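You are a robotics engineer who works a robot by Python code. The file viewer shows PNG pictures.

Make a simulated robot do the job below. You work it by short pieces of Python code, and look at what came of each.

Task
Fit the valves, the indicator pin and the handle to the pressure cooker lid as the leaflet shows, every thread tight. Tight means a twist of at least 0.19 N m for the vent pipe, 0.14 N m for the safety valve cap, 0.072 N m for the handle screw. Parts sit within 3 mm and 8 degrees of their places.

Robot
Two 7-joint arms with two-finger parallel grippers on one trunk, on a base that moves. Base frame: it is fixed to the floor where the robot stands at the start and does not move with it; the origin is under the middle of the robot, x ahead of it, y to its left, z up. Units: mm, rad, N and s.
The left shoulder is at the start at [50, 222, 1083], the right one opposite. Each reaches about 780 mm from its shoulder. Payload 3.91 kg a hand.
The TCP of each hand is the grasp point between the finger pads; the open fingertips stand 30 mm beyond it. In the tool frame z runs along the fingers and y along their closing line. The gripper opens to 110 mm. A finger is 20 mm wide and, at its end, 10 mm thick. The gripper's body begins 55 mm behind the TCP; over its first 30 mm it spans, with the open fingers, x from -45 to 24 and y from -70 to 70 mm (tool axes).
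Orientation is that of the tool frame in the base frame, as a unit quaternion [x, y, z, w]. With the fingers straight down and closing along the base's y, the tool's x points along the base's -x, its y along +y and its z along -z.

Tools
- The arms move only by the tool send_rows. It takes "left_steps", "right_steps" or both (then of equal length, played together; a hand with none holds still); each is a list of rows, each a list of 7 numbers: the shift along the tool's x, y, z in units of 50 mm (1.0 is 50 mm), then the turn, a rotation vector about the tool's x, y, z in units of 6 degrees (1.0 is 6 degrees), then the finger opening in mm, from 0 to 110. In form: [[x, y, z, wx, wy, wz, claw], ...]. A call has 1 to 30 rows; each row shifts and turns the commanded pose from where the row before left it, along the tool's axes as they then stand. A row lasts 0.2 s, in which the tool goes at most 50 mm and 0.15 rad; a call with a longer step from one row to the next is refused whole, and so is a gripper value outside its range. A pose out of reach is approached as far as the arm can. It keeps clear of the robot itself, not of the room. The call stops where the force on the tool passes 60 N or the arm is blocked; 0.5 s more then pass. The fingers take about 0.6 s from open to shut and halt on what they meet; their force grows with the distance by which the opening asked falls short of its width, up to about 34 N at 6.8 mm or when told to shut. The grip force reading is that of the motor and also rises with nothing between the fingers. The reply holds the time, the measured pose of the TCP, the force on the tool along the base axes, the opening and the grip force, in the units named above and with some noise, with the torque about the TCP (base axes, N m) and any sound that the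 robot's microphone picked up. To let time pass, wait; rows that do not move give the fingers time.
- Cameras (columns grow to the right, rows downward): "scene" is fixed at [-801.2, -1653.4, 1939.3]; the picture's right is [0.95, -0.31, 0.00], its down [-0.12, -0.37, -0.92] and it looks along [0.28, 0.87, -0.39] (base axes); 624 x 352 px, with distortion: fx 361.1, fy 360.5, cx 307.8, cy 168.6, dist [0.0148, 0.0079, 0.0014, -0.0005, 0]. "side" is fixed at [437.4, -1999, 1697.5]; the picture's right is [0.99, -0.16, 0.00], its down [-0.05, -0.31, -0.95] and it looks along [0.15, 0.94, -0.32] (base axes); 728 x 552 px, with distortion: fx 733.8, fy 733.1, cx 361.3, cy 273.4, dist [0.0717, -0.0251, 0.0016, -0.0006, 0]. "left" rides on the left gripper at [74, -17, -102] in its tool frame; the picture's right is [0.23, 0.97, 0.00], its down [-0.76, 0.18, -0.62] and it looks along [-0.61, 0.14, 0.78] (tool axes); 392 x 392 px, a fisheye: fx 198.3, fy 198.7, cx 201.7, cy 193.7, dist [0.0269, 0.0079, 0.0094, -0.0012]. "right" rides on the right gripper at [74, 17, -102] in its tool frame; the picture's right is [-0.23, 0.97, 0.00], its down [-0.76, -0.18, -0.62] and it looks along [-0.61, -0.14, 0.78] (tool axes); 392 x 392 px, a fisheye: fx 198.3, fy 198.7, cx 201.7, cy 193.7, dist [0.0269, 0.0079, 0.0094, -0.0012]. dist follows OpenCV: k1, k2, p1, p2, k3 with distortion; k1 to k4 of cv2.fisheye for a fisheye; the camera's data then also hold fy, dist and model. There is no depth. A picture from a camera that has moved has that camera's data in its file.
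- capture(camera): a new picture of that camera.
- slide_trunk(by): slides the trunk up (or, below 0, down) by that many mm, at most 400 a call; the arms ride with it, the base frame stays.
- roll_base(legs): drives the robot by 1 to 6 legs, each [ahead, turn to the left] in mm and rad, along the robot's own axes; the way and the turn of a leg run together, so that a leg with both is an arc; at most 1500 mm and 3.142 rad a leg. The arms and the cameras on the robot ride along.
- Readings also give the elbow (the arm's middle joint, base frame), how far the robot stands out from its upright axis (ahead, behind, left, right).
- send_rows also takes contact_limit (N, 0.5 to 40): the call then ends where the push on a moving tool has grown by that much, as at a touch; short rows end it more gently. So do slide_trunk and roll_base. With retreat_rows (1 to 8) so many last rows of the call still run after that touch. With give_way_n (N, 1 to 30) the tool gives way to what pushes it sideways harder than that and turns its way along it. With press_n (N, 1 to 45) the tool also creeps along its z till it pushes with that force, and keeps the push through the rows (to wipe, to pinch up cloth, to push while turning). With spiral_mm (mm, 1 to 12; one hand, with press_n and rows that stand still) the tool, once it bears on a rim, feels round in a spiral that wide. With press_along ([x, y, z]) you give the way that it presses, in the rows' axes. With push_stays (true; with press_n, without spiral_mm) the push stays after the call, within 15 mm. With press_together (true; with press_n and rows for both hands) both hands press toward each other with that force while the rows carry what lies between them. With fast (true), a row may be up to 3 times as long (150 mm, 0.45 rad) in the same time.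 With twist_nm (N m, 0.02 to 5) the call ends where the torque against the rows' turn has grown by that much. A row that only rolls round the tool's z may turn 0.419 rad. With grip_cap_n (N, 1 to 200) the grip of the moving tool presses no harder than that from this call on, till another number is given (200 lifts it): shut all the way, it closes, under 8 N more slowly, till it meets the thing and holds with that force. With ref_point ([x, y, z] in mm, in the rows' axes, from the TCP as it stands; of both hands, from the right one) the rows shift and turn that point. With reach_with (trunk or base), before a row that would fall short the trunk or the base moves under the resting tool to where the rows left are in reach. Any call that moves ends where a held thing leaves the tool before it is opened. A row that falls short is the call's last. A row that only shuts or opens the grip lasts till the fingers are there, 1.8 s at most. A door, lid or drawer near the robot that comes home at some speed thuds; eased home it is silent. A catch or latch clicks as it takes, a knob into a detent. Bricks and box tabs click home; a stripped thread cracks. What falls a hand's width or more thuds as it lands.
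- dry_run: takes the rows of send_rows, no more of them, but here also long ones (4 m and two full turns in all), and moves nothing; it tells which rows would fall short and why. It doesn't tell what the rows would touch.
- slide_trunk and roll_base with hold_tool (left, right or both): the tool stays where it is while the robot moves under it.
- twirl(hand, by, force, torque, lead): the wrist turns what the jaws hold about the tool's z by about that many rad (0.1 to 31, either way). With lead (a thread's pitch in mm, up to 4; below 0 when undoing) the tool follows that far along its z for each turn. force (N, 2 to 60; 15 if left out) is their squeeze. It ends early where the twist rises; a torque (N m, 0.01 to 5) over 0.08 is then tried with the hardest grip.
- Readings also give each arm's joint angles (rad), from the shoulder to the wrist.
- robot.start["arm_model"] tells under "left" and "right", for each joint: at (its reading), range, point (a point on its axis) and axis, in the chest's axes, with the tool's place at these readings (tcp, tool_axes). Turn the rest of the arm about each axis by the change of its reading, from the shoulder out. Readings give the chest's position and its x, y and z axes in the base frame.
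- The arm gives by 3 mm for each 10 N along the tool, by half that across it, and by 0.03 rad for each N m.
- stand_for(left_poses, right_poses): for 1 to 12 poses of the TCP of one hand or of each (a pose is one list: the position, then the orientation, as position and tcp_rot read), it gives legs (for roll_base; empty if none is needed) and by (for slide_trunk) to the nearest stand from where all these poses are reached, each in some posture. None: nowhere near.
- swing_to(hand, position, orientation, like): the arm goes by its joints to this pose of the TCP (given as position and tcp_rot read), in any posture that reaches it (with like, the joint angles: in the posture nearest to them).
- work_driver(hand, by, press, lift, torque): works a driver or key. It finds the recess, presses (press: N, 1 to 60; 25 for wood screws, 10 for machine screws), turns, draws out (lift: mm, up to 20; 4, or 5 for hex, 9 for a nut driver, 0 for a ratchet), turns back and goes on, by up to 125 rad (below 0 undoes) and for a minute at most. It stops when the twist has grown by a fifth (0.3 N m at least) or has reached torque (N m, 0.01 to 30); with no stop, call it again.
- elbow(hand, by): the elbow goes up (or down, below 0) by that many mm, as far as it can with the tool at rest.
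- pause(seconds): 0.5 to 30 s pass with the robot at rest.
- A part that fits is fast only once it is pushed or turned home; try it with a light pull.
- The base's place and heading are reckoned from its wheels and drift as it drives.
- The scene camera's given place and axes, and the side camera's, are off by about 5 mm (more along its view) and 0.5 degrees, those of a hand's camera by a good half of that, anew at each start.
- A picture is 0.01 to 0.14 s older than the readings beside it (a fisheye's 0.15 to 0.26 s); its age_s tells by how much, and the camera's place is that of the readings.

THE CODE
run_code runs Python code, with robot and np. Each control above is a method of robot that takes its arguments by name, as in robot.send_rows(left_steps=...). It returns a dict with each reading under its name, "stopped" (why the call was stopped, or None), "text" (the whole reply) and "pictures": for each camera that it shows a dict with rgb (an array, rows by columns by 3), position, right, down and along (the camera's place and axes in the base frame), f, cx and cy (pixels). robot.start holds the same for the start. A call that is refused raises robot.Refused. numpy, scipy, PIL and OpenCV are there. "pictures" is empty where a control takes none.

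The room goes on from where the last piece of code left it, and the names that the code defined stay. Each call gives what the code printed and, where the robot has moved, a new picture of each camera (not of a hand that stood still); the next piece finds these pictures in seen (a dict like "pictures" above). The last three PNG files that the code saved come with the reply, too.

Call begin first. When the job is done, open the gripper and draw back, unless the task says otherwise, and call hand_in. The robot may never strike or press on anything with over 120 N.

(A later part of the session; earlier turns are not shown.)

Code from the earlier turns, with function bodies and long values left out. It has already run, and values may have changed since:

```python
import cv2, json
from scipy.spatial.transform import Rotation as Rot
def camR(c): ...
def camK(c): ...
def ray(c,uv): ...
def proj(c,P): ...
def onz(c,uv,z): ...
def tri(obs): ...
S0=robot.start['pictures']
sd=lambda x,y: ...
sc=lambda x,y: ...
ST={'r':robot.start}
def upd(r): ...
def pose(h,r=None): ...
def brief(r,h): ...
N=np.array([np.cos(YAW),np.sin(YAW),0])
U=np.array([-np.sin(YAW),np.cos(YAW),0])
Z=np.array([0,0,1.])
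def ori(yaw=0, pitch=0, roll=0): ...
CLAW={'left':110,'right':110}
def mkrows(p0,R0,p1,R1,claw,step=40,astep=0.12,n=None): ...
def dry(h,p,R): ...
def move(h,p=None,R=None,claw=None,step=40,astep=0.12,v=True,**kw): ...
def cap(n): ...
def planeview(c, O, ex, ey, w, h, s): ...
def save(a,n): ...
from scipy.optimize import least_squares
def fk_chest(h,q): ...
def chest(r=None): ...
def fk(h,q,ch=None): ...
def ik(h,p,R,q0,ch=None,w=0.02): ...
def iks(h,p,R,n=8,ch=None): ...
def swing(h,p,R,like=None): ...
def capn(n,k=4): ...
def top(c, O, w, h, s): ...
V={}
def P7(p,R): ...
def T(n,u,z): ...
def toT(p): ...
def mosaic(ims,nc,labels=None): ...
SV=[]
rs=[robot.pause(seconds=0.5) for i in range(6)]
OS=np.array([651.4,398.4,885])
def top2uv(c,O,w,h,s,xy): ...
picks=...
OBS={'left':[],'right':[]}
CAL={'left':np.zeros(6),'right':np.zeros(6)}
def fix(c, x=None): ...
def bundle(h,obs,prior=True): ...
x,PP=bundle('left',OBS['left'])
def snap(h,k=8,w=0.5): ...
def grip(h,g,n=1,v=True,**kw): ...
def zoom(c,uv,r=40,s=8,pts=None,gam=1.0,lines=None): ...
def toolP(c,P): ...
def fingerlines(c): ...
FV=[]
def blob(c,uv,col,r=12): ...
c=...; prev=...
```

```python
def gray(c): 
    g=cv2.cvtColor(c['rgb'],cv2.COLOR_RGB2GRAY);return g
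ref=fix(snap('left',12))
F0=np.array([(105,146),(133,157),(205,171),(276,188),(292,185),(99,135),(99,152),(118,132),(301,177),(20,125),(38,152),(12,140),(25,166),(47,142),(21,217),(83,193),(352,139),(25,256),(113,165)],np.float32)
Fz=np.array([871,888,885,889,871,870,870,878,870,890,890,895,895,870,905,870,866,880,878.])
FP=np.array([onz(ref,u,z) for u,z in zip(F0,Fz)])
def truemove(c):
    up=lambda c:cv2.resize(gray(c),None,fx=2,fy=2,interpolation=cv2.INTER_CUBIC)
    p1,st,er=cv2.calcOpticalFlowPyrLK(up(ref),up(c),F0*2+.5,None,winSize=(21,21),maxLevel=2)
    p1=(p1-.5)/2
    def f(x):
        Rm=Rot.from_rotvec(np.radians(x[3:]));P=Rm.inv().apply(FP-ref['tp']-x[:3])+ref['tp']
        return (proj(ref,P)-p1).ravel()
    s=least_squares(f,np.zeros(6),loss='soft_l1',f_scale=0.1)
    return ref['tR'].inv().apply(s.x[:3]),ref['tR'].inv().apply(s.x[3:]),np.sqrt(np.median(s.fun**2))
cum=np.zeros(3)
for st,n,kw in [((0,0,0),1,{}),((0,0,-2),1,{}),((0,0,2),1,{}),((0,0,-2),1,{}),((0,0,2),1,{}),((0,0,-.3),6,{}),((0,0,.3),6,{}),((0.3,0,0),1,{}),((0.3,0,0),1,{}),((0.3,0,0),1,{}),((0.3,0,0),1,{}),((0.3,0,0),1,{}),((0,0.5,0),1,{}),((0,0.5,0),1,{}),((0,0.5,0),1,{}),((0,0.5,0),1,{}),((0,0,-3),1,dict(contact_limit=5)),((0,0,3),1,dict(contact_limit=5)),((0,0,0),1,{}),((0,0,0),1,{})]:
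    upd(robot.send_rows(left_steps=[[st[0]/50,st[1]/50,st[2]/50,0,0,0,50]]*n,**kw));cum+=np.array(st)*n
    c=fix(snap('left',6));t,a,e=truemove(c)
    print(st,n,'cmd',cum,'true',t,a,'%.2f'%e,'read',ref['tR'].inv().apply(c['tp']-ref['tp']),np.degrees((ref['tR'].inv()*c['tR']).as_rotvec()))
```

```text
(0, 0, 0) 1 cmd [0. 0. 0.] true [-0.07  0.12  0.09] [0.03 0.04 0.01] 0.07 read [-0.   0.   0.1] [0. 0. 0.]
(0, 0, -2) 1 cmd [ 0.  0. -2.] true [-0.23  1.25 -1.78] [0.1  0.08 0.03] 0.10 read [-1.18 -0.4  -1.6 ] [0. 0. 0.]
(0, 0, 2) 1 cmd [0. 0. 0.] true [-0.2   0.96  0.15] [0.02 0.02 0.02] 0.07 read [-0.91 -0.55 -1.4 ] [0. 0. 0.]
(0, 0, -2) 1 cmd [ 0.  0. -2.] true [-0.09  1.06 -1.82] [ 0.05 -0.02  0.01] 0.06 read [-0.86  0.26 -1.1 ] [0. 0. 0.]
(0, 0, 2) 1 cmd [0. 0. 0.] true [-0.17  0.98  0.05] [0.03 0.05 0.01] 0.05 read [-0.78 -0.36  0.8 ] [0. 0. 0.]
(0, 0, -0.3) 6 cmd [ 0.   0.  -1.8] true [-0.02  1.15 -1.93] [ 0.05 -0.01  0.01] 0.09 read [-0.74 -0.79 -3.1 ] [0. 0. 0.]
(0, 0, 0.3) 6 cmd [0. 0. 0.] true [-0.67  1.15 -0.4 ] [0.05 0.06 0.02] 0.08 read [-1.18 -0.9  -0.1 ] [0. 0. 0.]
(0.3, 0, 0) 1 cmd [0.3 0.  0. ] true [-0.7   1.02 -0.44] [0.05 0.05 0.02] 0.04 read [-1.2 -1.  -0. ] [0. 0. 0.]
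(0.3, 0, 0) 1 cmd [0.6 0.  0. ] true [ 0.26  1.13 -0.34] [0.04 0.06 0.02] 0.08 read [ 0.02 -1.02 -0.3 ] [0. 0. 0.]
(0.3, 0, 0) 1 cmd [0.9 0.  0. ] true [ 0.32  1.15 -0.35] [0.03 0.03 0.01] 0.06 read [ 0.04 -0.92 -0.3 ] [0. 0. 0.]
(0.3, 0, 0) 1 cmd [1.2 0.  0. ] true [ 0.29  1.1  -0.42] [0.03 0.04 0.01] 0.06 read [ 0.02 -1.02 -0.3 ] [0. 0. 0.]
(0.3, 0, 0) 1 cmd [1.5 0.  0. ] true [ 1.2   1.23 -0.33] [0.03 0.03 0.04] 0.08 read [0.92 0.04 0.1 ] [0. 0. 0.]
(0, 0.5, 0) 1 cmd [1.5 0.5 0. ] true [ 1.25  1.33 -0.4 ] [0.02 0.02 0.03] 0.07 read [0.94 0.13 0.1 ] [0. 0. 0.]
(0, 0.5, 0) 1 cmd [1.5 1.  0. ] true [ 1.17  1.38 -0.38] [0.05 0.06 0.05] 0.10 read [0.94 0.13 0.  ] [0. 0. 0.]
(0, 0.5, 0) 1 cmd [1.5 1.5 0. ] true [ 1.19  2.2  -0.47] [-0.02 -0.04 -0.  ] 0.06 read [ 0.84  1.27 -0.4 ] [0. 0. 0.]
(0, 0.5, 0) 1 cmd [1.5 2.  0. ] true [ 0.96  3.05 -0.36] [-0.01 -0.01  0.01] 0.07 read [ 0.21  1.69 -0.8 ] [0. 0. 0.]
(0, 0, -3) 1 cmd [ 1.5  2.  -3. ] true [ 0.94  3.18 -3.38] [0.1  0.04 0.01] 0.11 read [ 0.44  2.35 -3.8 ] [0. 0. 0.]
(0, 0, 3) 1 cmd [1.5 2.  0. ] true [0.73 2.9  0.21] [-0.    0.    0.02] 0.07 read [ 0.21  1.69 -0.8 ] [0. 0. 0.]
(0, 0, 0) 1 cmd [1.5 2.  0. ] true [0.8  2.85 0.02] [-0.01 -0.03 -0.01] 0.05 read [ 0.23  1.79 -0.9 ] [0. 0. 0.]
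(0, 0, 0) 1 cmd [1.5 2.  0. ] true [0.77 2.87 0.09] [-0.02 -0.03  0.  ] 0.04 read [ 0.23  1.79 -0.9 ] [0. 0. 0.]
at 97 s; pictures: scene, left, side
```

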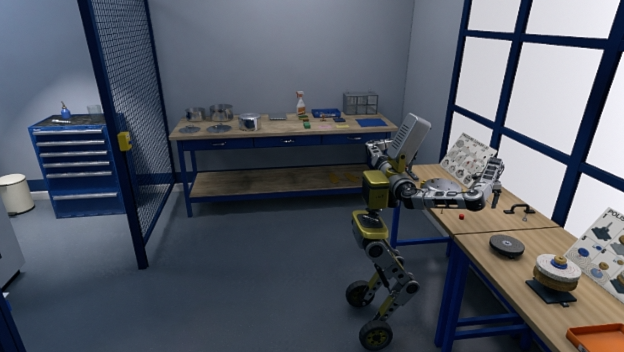

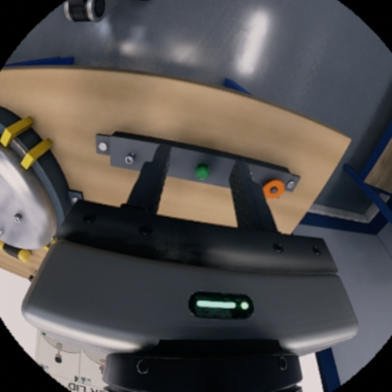

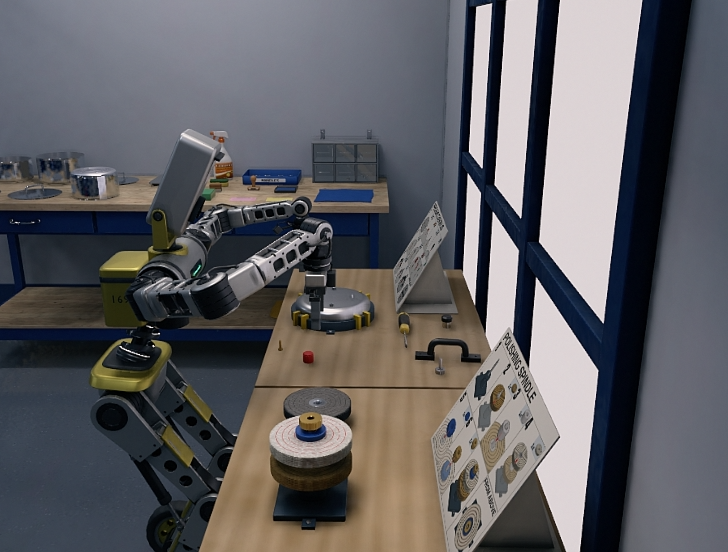

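```python
# nominal camera in tool
def nominal(cs):
    Rs=Rot.from_matrix([c.get('raw',c)['tR'].inv().as_matrix()@camR(c.get('raw',c)).T for c in cs]).mean()
    ps=np.mean([c['tR'].inv().apply(c.get('raw',c)['position']-c['tp']) for c in cs],0)
    return ps,Rs
NOM={'left':nominal(SV+[V['l1'],V['l2']])}
print(NOM['left'][0],NOM['left'][1].as_matrix().T.round(4).tolist())
INTR={k:S0['left'][k] for k in ['f','fy','cx','cy','dist','model']}
def camat(h,p,R,x=None,rgb=None):
    if x is None:x=CAL[h]
    p0,R0=NOM[h];Rc=R0.as_matrix().T
    R2=Rot.from_rotvec(np.radians(x[3:])).as_matrix()@Rc
    d=dict(INTR);d['position']=p+R.apply(p0+x[:3]@Rc);M=R2@R.as_matrix().T
    d['right'],d['down'],d['along']=M;d['tp']=p;d['tR']=R;d['h']=h;d['rgb']=rgb
    return d
FO={'left':[(40.1,-1,1,(176.6,147.3)),(40.1,1,1,(230.1,158.4)),(40.1,1,-1,(224.0,177.3)),(19.9,-1,1,(189.6,149.9)),(19.9,1,1,(218.1,155.9)),(19.9,1,-1,(212.1,175.7)),(8.1,-1,1,(197.1,151.8)),(8.1,1,1,(210.7,154.2)),(8.1,1,-1,(205,175.1)),(110,-1,1,(132.9,139.1)),(110,-1,-1,(131.8,160.0)),(110,1,1,(269.3,167.6)),(110,1,-1,(261.2,185.4))]}
I3=Rot.identity()
def bundle2(h,obs,fo,sp=0.6,sa=0.2):
    names=sorted({n for c,n,uv in obs})
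    cams=list({id(c):c for c,n,uv in obs}.values());ci={id(c):i for i,c in enumerate(cams)}
    P0=np.array([tri([(camat(h,c['tp'],c['tR']),uv) for c,n,uv in obs if n==k])[0] for k in names]);nP=len(names)*3
    oi=np.array([ci[id(c)] for c,n,uv in obs]);on=np.array([names.index(n) for c,n,uv in obs]);ouv=np.array([o[2] for o in obs])
    def f(x):
        P=x[9:9+nP].reshape(-1,3);D=x[9+nP:].reshape(-1,6);r=[]
        for i,c in enumerate(cams):
            cc=camat(h,c['tp']+D[i,:3],c['tR']*Rot.from_rotvec(np.radians(D[i,3:])),x[:6])
            r.append((proj(cc,P[on[oi==i]])-ouv[oi==i]).ravel()/0.35)
        cc=camat(h,np.zeros(3),I3,x[:6])
        rf=np.ravel([proj(cc,[sx*(10+x[6]),sy*(g/2+x[7]),30+x[8]])-uv for g,sy,sx,uv in fo])/0.35
        return np.r_[np.concatenate(r),rf,x[:3]/2.5,x[3:6]/0.3,x[6]/2,x[7]/1,x[8]/0.5,(D[:,:3]/sp).ravel(),(D[:,3:]/sa).ravel()]
    s=least_squares(f,np.r_[CAL[h],0,0,0,P0.ravel(),np.zeros(6*len(cams))],loss='soft_l1')
    cov=np.linalg.inv(s.jac.T@s.jac);no=2*len(obs)
    print('cal',s.x[:9],'+-',np.sqrt(np.diag(cov))[:9],'rms',np.sqrt(np.mean(s.fun[:no]**2))*.35,'fing',s.fun[no:no+2*len(fo)]*.35)
    print('pose dev',s.x[9+nP:].reshape(-1,6).std(0))
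    PP=dict(zip(names,s.x[9:9+nP].reshape(-1,3)))
    for n in names:print(n,PP[n],toT(PP[n]))
    return s.x[:6],PP
x,PP=bundle2('left',OBS['left'],FO['left'])
```

```text
[  73.78  -17.64 -103.16] [[0.2267, 0.974, -0.0], [-0.7616, 0.1773, -0.6233], [-0.6071, 0.1413, 0.782]]
cal [ 0.28  0.79 -5.49 -0.03 -0.18 -0.06 -0.64  1.37  0.09] +- [0.49 0.61 0.87 0.18 0.18 0.15 0.15 0.14 0.51] rms 0.14087253961689225 fing [ 0.15  0.03  0.23  0.11 -0.42  0.28  0.07 -0.05  0.   -0.11 -0.11 -0.45  0.08 -0.43  0.11  0.01  0.1  -1.21 -0.3   0.45 -0.23  0.31  0.02  0.25 -0.33 -0.02]
pose dev [0.29 0.28 0.31 0.05 0.06 0.06]
FL [694.25 506.07 872.16] [ 98.85 876.93 872.16]
FR [657.   308.09 873.92] [ 97.64 675.49 873.92]
NL [658.65 512.14 872.5 ] [ 62.74 876.53 872.5 ]
NR [622.12 314.32 873.67] [ 62.21 675.37 873.67]
green [658.29 409.89 882.95] [ 80.69 775.87 882.95]
mL [679.03 521.33 864.48] [ 81.15 889.23 864.48]
mR [637.79 299.27 865.62] [ 80.33 663.36 865.62]
peg [672.95 489.54 885.5 ] [ 80.85 856.86 885.5 ]
s1 [650.8  370.27 883.75] [ 80.41 735.55 883.75]
s2 [644.44 335.82 884.43] [ 80.32 700.52 884.43]
spr [655.27 453.41 895.38] [ 69.92 818.15 895.38]
at 97 s; pictures: none, as the robot has not moved
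```

```python
CAL['left']=x
class KF:
    def __init__(s,h):
        s.h=h;s.reset()
    def reset(s,rot=True):
        p,R=pose(s.h);s.p=p.copy();s.lp=p.copy();s.lR=R
        if rot: s.R=R;s.P=np.diag([.6**2]*3+[np.radians(.25)**2]*3)
        else:
            s.P[:3,:]=0;s.P[:,:3]=0;s.P[:3,:3]=np.eye(3)*.36
    def predict(s,rows):
        for w in rows:
            d=s.R.apply(np.array(w[:3])*50);rv=np.radians(np.array(w[3:6])*6)
            s.p=s.p+d;s.R=s.R*Rot.from_rotvec(rv)
            F=np.eye(6);F[:3,3:]=-np.array([[0,-d[2],d[1]],[d[2],0,-d[0]],[-d[1],d[0],0]])
            s.P=F@s.P@F.T+np.diag([np.linalg.norm(d)*0.0004+np.linalg.norm(rv)*0.03]*3+[np.radians(0.004)**2*np.linalg.norm(d)]*3)
    def update(s):
        p,R=pose(s.h);y=np.r_[p-s.p,(R*s.R.inv()).as_rotvec()]
        if np.linalg.norm(y[:3])>3.5 or np.linalg.norm(y[3:])>np.radians(1.5):
            print('  KF reset',s.h,y[:3],np.degrees(y[3:]));s.reset(np.linalg.norm(y[3:])>np.radians(0.9));return
        idx=[]
        if np.linalg.norm(p-s.lp)>0.5:idx+=[0,1,2]
        if (R*s.lR.inv()).magnitude()>np.radians(0.3):idx+=[3,4,5]
        s.lp=p;s.lR=R
        if not idx:return
        H=np.eye(6)[idx];Rm=np.diag(np.array([.65**2]*3+[np.radians(.25)**2]*3)[idx])
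        K=s.P@H.T@np.linalg.inv(H@s.P@H.T+Rm);d=K@y[idx];s.P=(np.eye(6)-K@H)@s.P
        s.p=s.p+d[:3];s.R=Rot.from_rotvec(d[3:])*s.R
K={h:KF(h) for h in ['left','right']}
def extra(r):
    ks=[l for l in r['text'].split('\n') if not l.startswith(('time','left_','right_','trunk travel','robot x','stands out','chest'))]
    return ' | '.join(ks)
def report(h,r):
    print(h[0],'t',r['time'],'cmd',K[h].p,'read',np.array(r[h+'_position']),'F',r.get(h+'_mean force',r[h+'_force']),'M',r[h+'_moment'],'gap',r[h+'_finger_gap'],'gf',r[h+'_gripper_force'],extra(r))
def rows_(h,rows,v=True,learn=True,**kw):
    r=upd(robot.send_rows(**{h+'_steps':rows},**kw));CLAW[h]=rows[-1][6]
    K[h].predict(rows)
    if r['stopped'] or any(k in kw for k in ['press_n','give_way_n','ref_point']):
        p,R=pose(h);K[h].reset((R*K[h].R.inv()).magnitude()>np.radians(0.9))
    elif learn:K[h].update()
    if v:report(h,r)
    return r
def go(h,p=None,R=None,claw=None,step=40,astep=0.13,v=True,learn=True,hold=0,**kw):
    k=K[h]
    if p is None:p=k.p
    if R is None:R=k.R
    if claw is not None:CLAW[h]=claw
    rows=mkrows(k.p,k.R,np.array(p,float),R,CLAW[h],step,astep)+[[0,0,0,0,0,0,CLAW[h]]]*hold
    while rows:
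        r=rows_(h,rows[:30],v=v and len(rows)<=30,learn=learn,**kw);rows=rows[30:]
        if r['stopped']:break
    return r
def rel(h,d,**kw): # shift in base axes, pure dead reckoning
    kw.setdefault('learn',False);return go(h,K[h].p+np.array(d,float),**kw)
def look(h,k=8,w=0.5):
    r=upd(robot.pause(seconds=w))
    rgb=np.mean([cap(h)['rgb'] for i in range(k)],0).round().astype(np.uint8)
    c=camat(h,K[h].p.copy(),K[h].R,rgb=rgb);c['gap']=r[h+'_finger_gap'];return c
# settle the filter with some turns
for ro in [20,-20,10,-10,5,0]: go('left',[630,405,975],ori(0,0,ro),claw=110,v=False)
SW=[]
for d in [(0,0,0),(0,60,0),(0,-120,0),(-60,60,0),(110,0,0),(-50,0,70),(0,0,-100)]:
    rel('left',d);SW.append(look('left'))
print(np.sqrt(np.diag(K['left'].P))*[1,1,1,57,57,57])
OS=np.array([654,398,880.])
save(mosaic([top(c,OS,240,56,5) for c in SW[:4]],1,list(range(4))),'a.png')
save(mosaic([top(c,OS,240,56,5) for c in SW[4:]],1,list(range(4,7))),'b.png')
```

```text
l t 104.5 cmd [630. 405. 975.] read [628.6 405.3 974.3] F [0.42, 0.27, 0.71] M [0.01, 0.04, 0.0] gap 109.6 gf 0.0 left joints allow a turn about the tool's z of: [2.967, -2.793]
l t 105.9 cmd [630. 465. 975.] read [627.2 464.4 976.7] F [-0.3, 0.4, -0.7] M [0.02, -0.01, 0.01] gap 109.6 gf 0.1 left joints allow a turn about the tool's z of: [2.793, -2.967]
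l t 107.4 cmd [630. 345. 975.] read [629.7 345.2 975.9] F [-0.3, -0.2, 0.0] M [-0.08, 0.0, -0.04] gap 109.6 gf 0.0 left joints allow a turn about the tool's z of: [3.316, -2.618]
l t 108.9 cmd [570. 405. 975.] read [569.1 405.2 974.7] F [-0.7, 0.8, 0.1] M [0.04, 0.04, 0.01] gap 109.6 gf 0.0 left joints allow a turn about the tool's z of: [3.142, -2.793]
l t 110.4 cmd [680. 405. 975.] read [678.9 406.6 974.9] F [0.4, 0.8, 1.6] M [-0.05, -0.04, 0.0] gap 109.6 gf 0.0 left joints allow a turn about the tool's z of: [2.967, -2.967]
l t 112.5 cmd [ 630.  405. 1045.] read [ 628.9  405.  1044.7] F [0.0, -0.8, 0.1] M [0.02, -0.03, -0.01] gap 109.6 gf 0.1 left joints allow a turn about the tool's z of: [2.967, -2.793]
l t 114.0 cmd [630. 405. 945.] read [628.5 404.6 945.2] F [0.6, -0.6, 0.0] M [0.02, 0.0, 0.03] gap 109.6 gf 0.1 left joints allow a turn about the tool's z of: [2.967, -2.793]
[0.58 0.58 0.57 0.13 0.13 0.13]
at 114 s; pictures: scene, left, side, a.png, b.png
```

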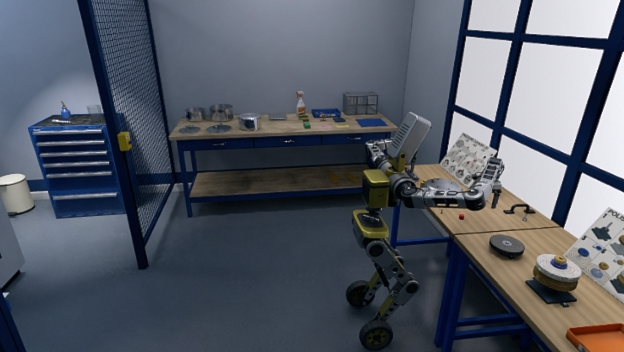

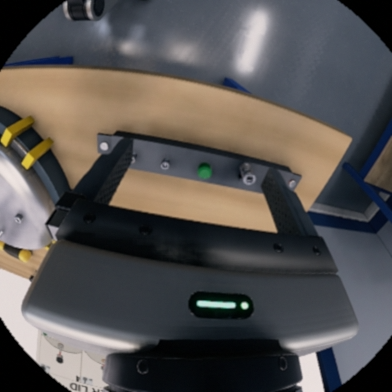

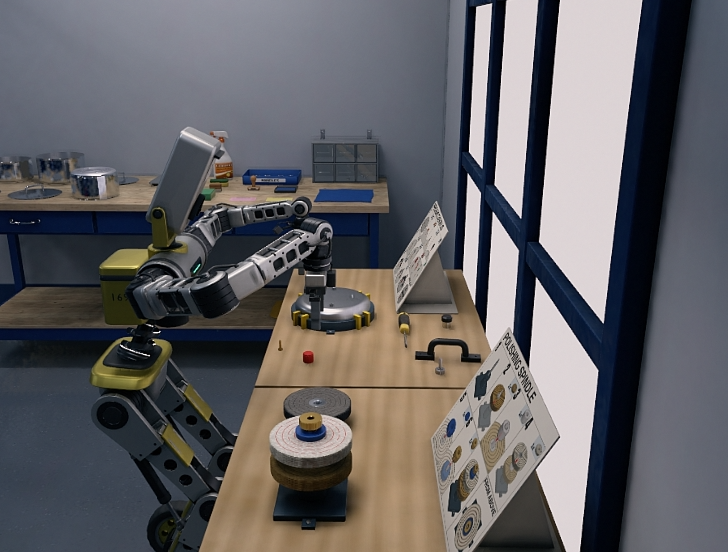

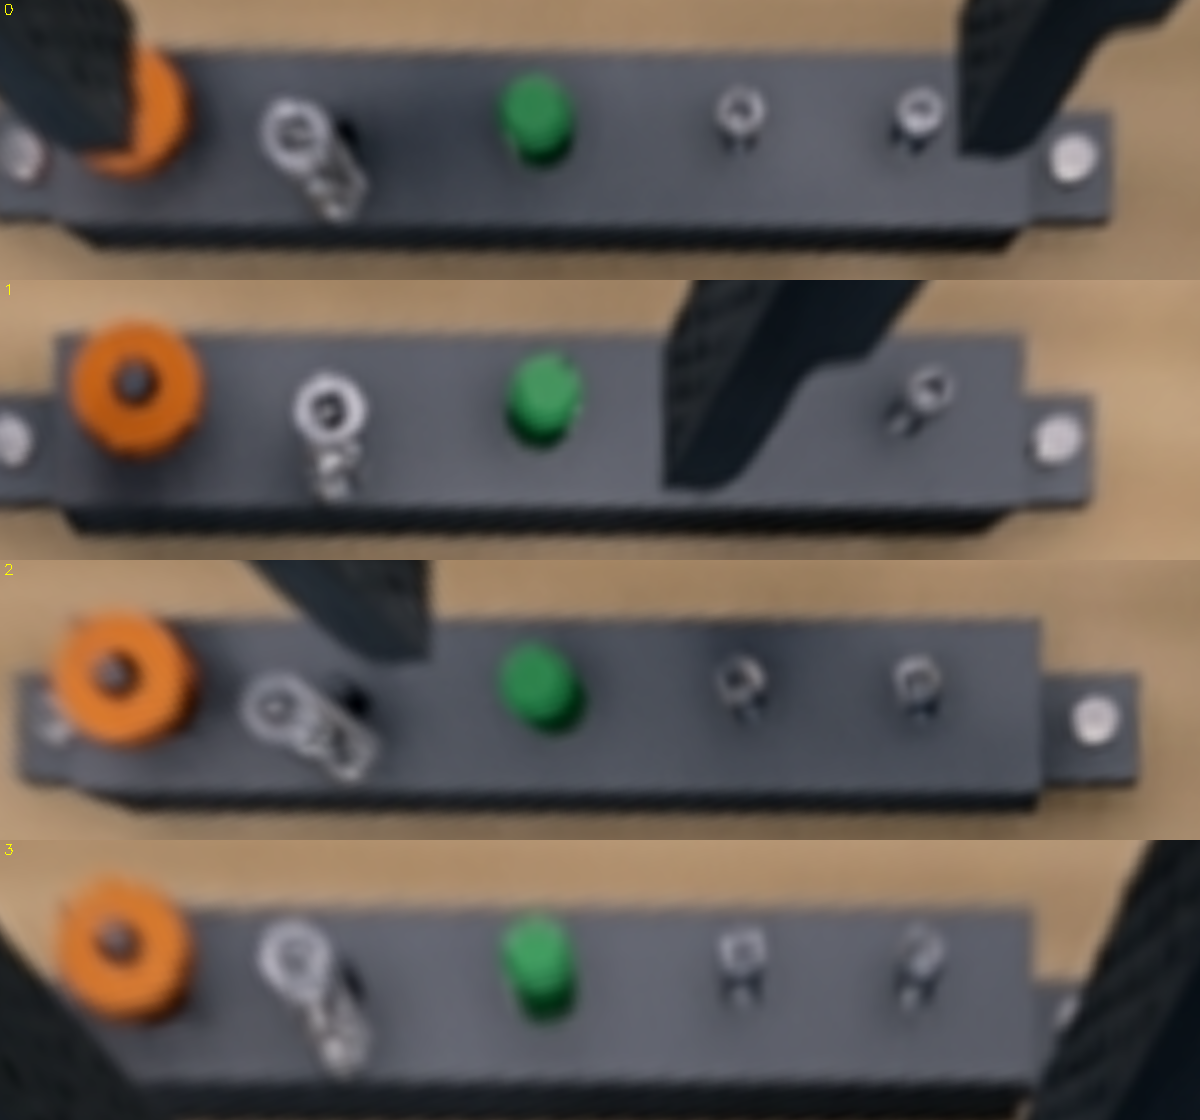

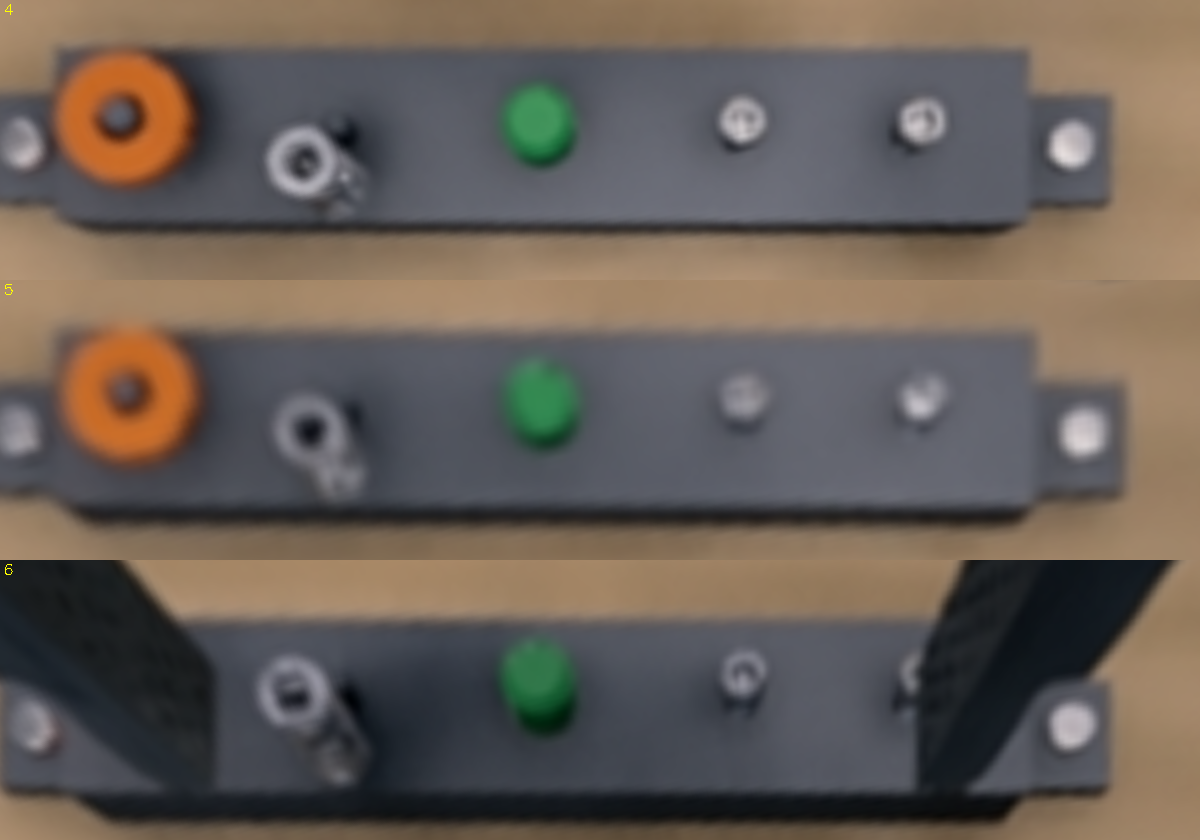

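```python
picks2=[
dict(green=(535,112),s1=(741,110),s2=(919,111),mR=(1073,157),spr=(295,133)),
dict(peg=(135,102),green=(547,112),s2=(930,109),mR=(1056,160),spr=(331,129),FL=(55,54),FR=(1026,58),NR=(1026,229),NL=(56,226)),
dict(peg=(116,111),green=(534,119),s1=(741,120),s2=(917,119),mR=(1095,160),spr=(276,147),FR=(1042,61),NR=(1042,233)),
dict(peg=(118,100),green=(537,111),s1=(743,110),s2=(921,109),spr=(295,119),FR=(1034,68)),
dict(peg=(119,116),green=(537,121),s1=(743,121),s2=(922,122),mR=(1071,144),spr=(301,161),FL=(54,47),FR=(1029,50),NR=(1029,222),NL=(55,220)),
dict(peg=(127,112),green=(540,117),s1=(744,117),s2=(923,117),mR=(1083,153),spr=(308,149),FL=(54,49),FR=(1037,52),NR=(1037,226)),
dict(green=(537,115),s1=(744,114),mR=(1072,164),spr=(293,132))]
off=np.array([-1.3,0.2,0.2]);O2=[]
for c,pk in zip(SW,picks2):
    uvs={n:top2uv(c,OS,240,56,5,xy) for n,xy in pk.items()}
    c2=dict(c);c2['tp']=c['tp']+off
    for n,uv in uvs.items():O2.append((c2,n,uv))
K['left'].p+=off
x,PP=bundle2('left',OBS['left']+O2,FO['left'],sp=0.5)
CAL['left']=x
go('left',[730,400,925],ori(),claw=0)
go('left',[730,400,893],ori(),hold=3)
r=rel('left',[0,0,-14],step=1,contact_limit=3)
print(r['text'])
r=upd(robot.pause(seconds=1));report('left',r)
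```

```text
cal [ 0.4   0.79 -5.32 -0.05 -0.13 -0.14 -0.63  1.35  0.1 ] +- [0.41 0.53 0.76 0.15 0.15 0.14 0.15 0.12 0.51] rms 0.14155247896270243 fing [ 0.09  0.07  0.2   0.06 -0.43  0.28  0.03 -0.03 -0.05 -0.14 -0.13 -0.43  0.05 -0.42  0.05 -0.01  0.07 -1.18 -0.4   0.56 -0.29  0.45  0.06  0.16 -0.28 -0.07]
pose dev [0.31 0.43 0.29 0.07 0.07 0.06]
FL [694.34 505.67 872.25] [ 99.01 876.56 872.25]
FR [656.76 307.54 873.35] [ 97.51 674.9  873.35]
NL [658.84 511.81 872.55] [ 62.99 876.24 872.55]
NR [621.83 313.9  873.18] [ 62.   674.9  873.18]
green [658.23 409.64 882.83] [ 80.68 775.61 882.83]
mL [679.19 520.97 864.53] [ 81.37 888.89 864.53]
mR [637.54 298.85 865.3 ] [ 80.15 662.91 865.3 ]
peg [673.08 489.2  885.4 ] [ 81.04 856.55 885.4 ]
s1 [650.7  369.88 883.45] [ 80.39 735.15 883.45]
s2 [644.24 335.49 884.07] [ 80.18 700.16 884.07]
spr [655.27 453.23 895.37] [ 69.96 817.97 895.37]
l t 115.5 cmd [730.1  400.41 923.85] read [730.3 400.8 922.7] F [0.3, -0.1, -0.6] M [0.02, 0.0, 0.02] gap 0.0 gf 25.5 left joints allow a turn about the tool's z of: [2.967, -2.967]
l t 116.3 cmd [730.53 399.99 893.19] read [731.4 399.9 893.4] F [0.15, -0.37, -0.72] M [-0.04, 0.04, 0.02] gap 0.0 gf 24.7 left joints allow a turn about the tool's z of: [2.967, -2.967]
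l t 118.2 cmd [729.5 399.5 889.7] read [729.5 399.5 889.7] F [0.3, -0.3, 1.0] M [0.02, 0.03, 0.0] gap 0.0 gf 25.3 left joints allow a turn about the tool's z of: [2.967, -2.967] | stopped in row 7 (left hand): the force on the tool changed by as much as was asked; the commanded pose now lies on the row's line, as far along as the tool got
time: 118.2
left_position: [729.5, 399.5, 889.7]
left_tcp_rot: [0.09, 0.996, 0.002, 0.003]
left_force: [0.3, -0.3, 1.0]
left_moment: [0.02, 0.03, 0.0]
left_finger_gap: 0.0
left_gripper_force: 25.3
left_joint angles: [1.894, 1.225, -2.042, 1.239, 1.724, -1.447, -0.019]
left_elbow: [442.7, 423.4, 1114.0]
right_position: [599.8, -349.3, 1060.2]
right_tcp_rot: [0.091, 0.996, -0.002, 0.0]
right_force: [-0.6, 0.1, -0.2]
right_moment: [-0.04, 0.01, 0.01]
right_finger_gap: 109.7
right_gripper_force: 0.1
right_joint angles: [1.934, 0.808, -1.532, 1.585, 1.831, -1.868, 0.82]
right_elbow: [371.3, -498.7, 1158.9]
left joints allow a turn about the tool's z of: [2.967, -2.967]
trunk travel left (down, up): [-325.0, 157.0]
robot x, y, heading: [191.7, -36.4, -0.182]
stands out: [505.0, 293.0, 578.0, 487.0]
chest position: [192.1, -35.0, 1083.3]
chest axes: [[0.9838, -0.1793, 0.0], [0.1793, 0.9838, 0.0], [0.0, 0.0, 1.0]]
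stopped in row 7 (left hand): the force on the tool changed by as much as was asked; the commanded pose now lies on the row's line, as far along as the tool got
l t 119.2 cmd [729.5 399.5 889.7] read [729.4 399.6 889.7] F [-0.23, -0.21, 0.06] M [-0.02, -0.03, 0.0] gap 0.0 gf 25.0
at 119 s; pictures: scene, left, side
```

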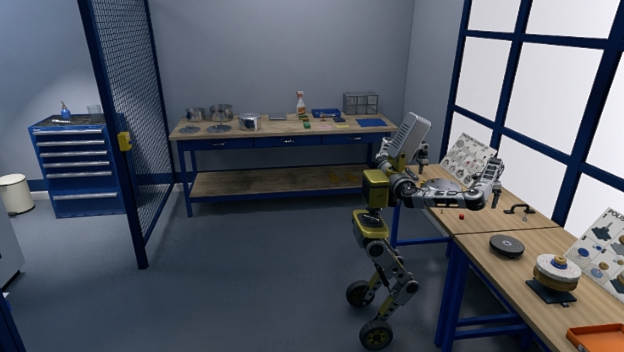

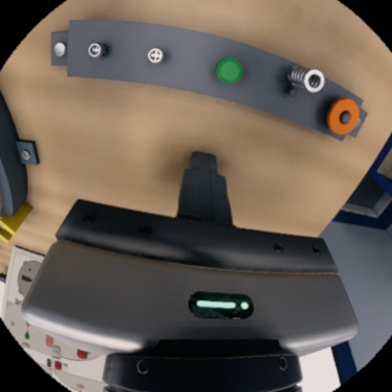

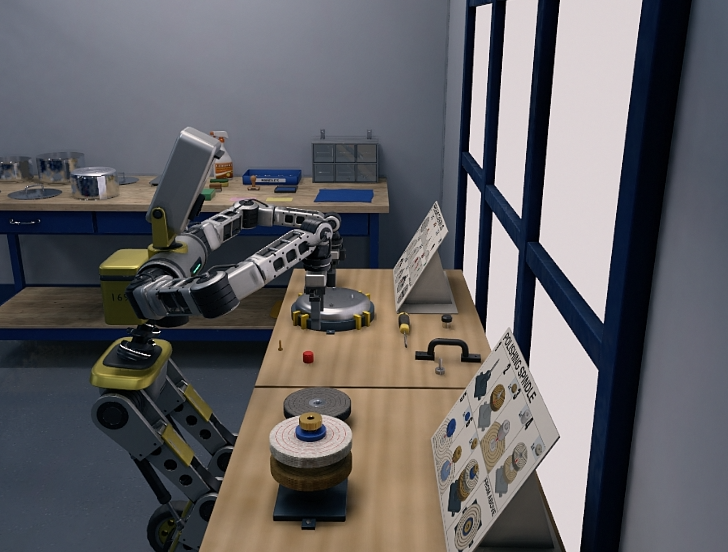

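```python
rel('left',[0,0,4])
c1=look('left',16)
def vert(c,O,w,h,s):
    # view on the vertical plane through O that faces the camera
    d=np.array(O)-c['position'];d[2]=0;d/=np.linalg.norm(d)
    return planeview(c,np.array(O,float),np.cross(d,Z),-Z,w,h,s)
def gm(a,g=0.75):return (255*(a/255.)**g).astype(np.uint8)
names=['peg','spr','green','s1','s2']
go('left',[730,420,960],ori(),claw=110)
go('left',[690,440,940],ori(0,50),step=25)
c2=look('left',16)
save(mosaic([gm(top(c1,PP[n],40,40,10)) for n in names],3),'a.png')
save(mosaic([gm(vert(c2,np.r_[PP[n][:2],880],40,40,10)) for n in names],3),'b.png')
print(c2['position'])
```

```text
l t 120.2 cmd [729.5 399.5 893.7] read [729.3 400.  894. ] F [-0.2, 0.3, -0.7] M [-0.02, 0.0, -0.05] gap 0.0 gf 25.8 left joints allow a turn about the tool's z of: [2.967, -2.967]
l t 121.6 cmd [729.61 419.36 960.05] read [729.2 418.7 960.1] F [-0.3, 0.0, -0.2] M [0.02, -0.02, -0.01] gap 110.0 gf 0.1 left joints allow a turn about the tool's z of: [2.793, -3.142]
l t 123.4 cmd [690.56 440.35 939.82] read [691.5 440.9 939.6] F [-0.2, 0.3, -0.6] M [0.01, 0.01, -0.02] gap 110.0 gf 0.0 left joints allow a turn about the tool's z of: [2.793, -3.142]
[557.71 446.42 950.4 ]
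at 124 s; pictures: scene, left, side, a.png, b.png
```

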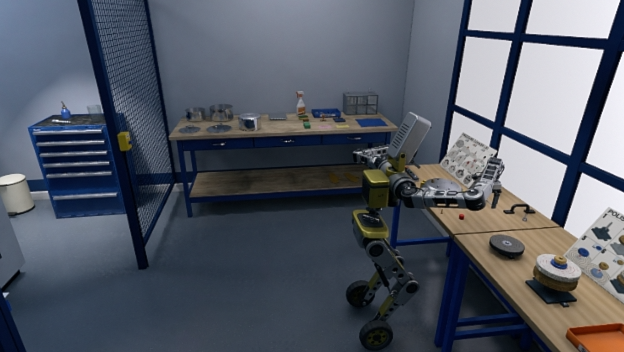

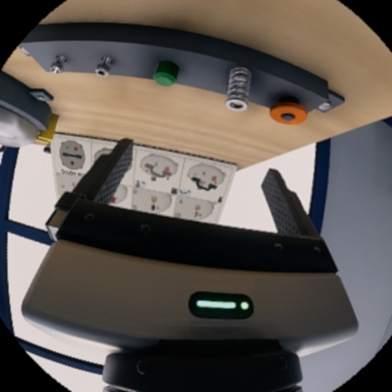

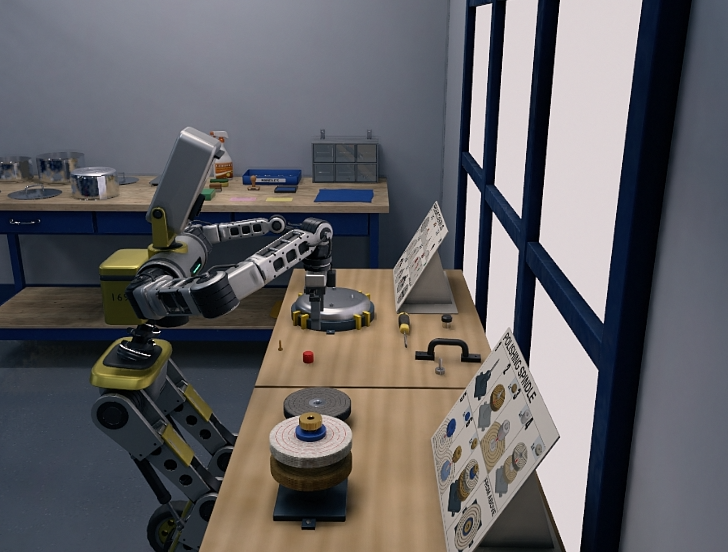

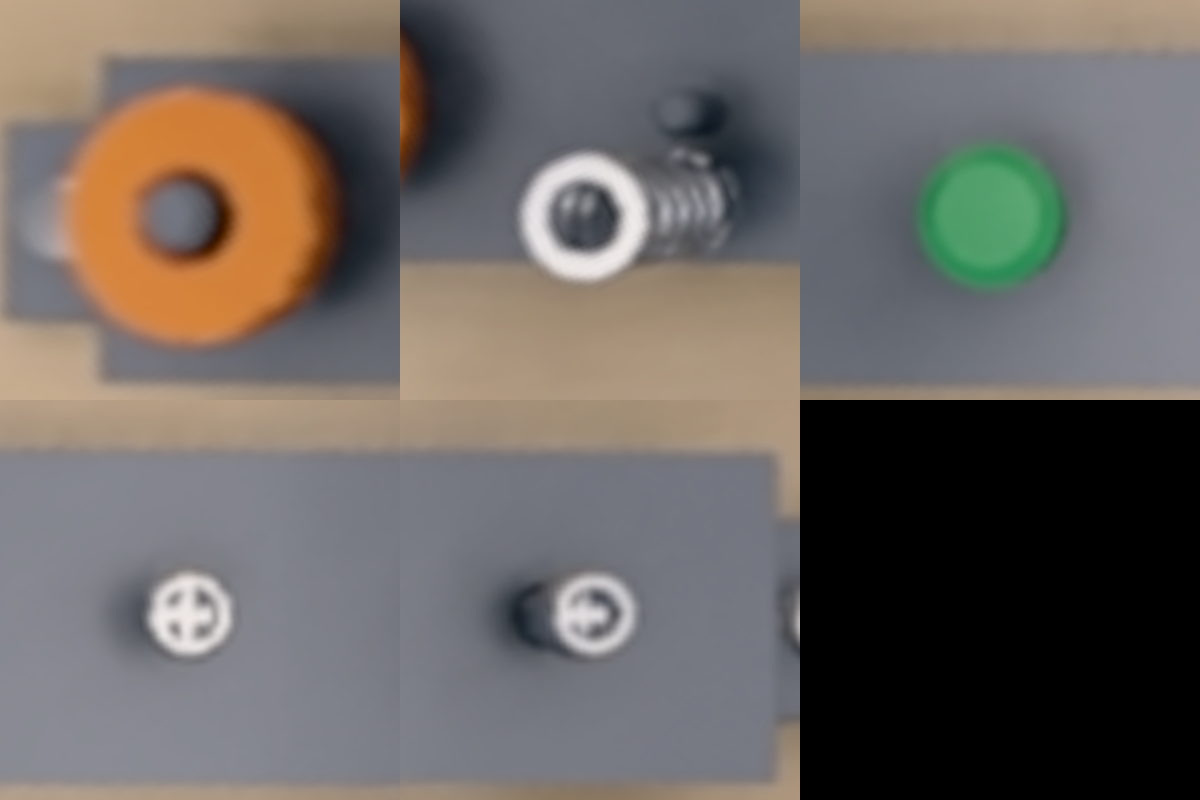

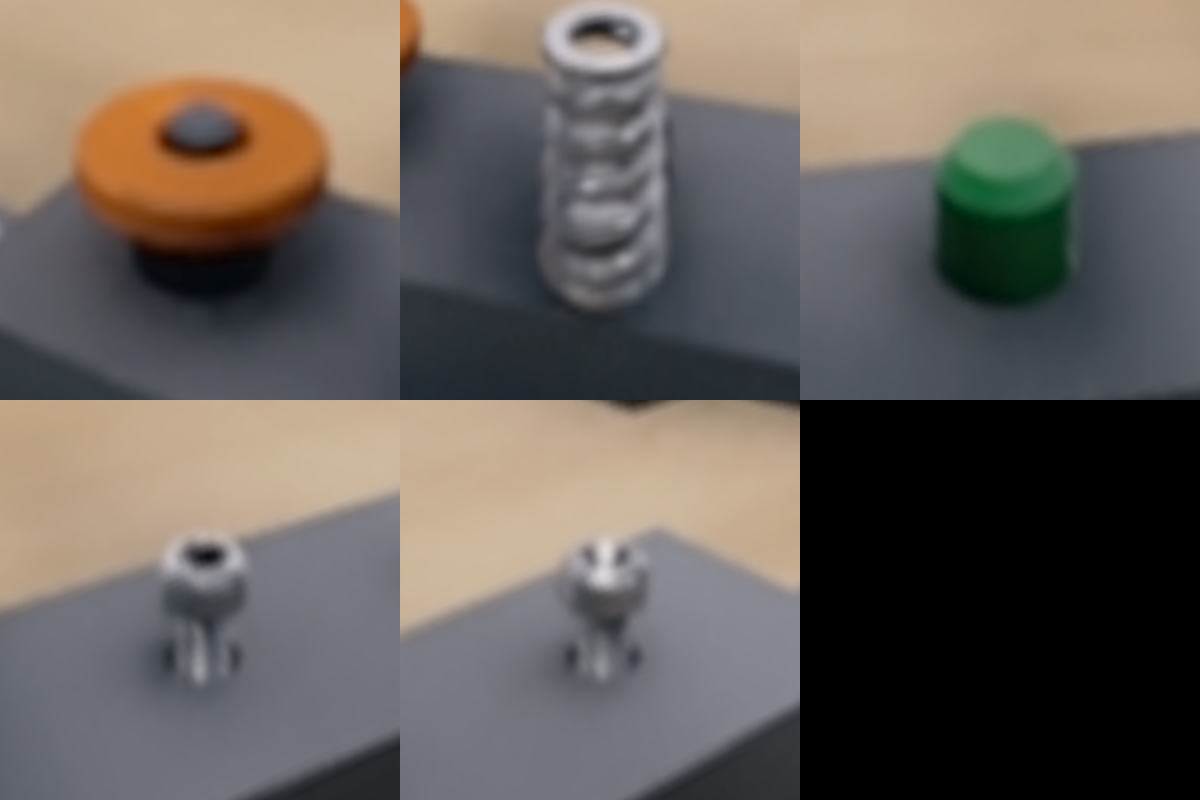

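```python
go('left',[690,400,1000],ori(0,30),step=25,v=False)
go('left',[720,200,1000],ori(0,0),v=False)
LV=[]
for p,R in [(T(200,479,965),ori()),(T(300,479,965),ori()),(T(200,520,965),ori(0,0,90)),(T(200,440,965),ori(0,0,-90)),(T(170,479,965),ori(0,0,-170)),(T(200,479,975),ori(0,0,-60)),(T(230,479,985),ori(0,30,0))]:
    go('left',p,R,v=False);report('left',ST['r']);LV.append(look('left'))
OL=T(165,479,900)
save(mosaic([top(c,OL,200,160,3.2) for c in LV[:6]],2,list(range(6))),'a.png')
save(cv2.resize(LV[6]['rgb'][:240],None,fx=3.4,fy=3.4,interpolation=cv2.INTER_CUBIC),'b.png')
```

```text
l t 127.5 cmd [723.24  96.79 965.53] read [724.1  97.5 966.2] F [0.2, 0.4, 0.4] M [0.0, -0.02, 0.04] gap 110.0 gf 0.1 left joints allow a turn about the tool's z of: [3.665, -2.269]
l t 129.0 cmd [820.41  78.37 965.36] read [819.5  78.1 966. ] F [0.1, -0.1, 0.4] M [0.01, -0.03, -0.01] gap 110.0 gf 0.1 left joints allow a turn about the tool's z of: [3.316, -2.618]
l t 132.4 cmd [729.87 136.85 964.91] read [729.9 136.9 964.8] F [-0.1, -0.4, 0.1] M [0.0, -0.02, 0.03] gap 110.0 gf 0.1 left joints allow a turn about the tool's z of: [2.094, -4.014]
  KF reset left [ 3.36 25.61 -0.5 ] [-0.09 -0.08 50.77]
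l t 137.4 cmd [718.9  83.7 964.5] read [718.9  83.7 964.5] F [-0.1, 0.1, -0.4] M [0.03, 0.0, -0.01] gap 110.0 gf 0.1 left hand out of reach, approached as far as the arm can: row 19 (row 19: joint 7 at its end (1 is at the shoulder); short by 6.0 mm and 0.14 rad) | left joints allow a turn about the tool's z of: [0.0, -5.934]
l t 139.3 cmd [692.96 101.51 965.12] read [693.  101.3 965.3] F [-0.1, 0.3, 0.3] M [0.02, 0.0, 0.0] gap 110.0 gf 0.2 left joints allow a turn about the tool's z of: [0.524, -5.411]
  KF reset left [-20.12   3.64  -7.6 ] [-0.05  0.11 79.13]
l t 141.1 cmd [702.4 100.1 967.4] read [702.4 100.1 967.4] F [-0.7, 0.4, -0.5] M [0.0, -0.02, 0.01] gap 110.0 gf 0.0 left hand out of reach, approached as far as the arm can: row 5 (row 5: joint 7 at its end (1 is at the shoulder); short by 2.0 mm and 0.105 rad) | left joints allow a turn about the tool's z of: [0.0, -5.934]
  KF reset left [-49.64   9.02 -17.6 ] [-33.32  19.83 135.52]
l t 141.8 cmd [702.4 100.1 967.4] read [702.4 100.1 967.4] F [-0.1, -0.2, -0.9] M [-0.01, -0.01, 0.01] gap 110.0 gf 0.1 left hand out of reach, approached as far as the arm can: row 1 (row 1: joint 7 at its end (1 is at the shoulder); short by 3.0 mm and 0.122 rad) | left joints allow a turn about the tool's z of: [0.0, -5.934]
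at 142 s; pictures: scene, left, side, a.png, b.png
```

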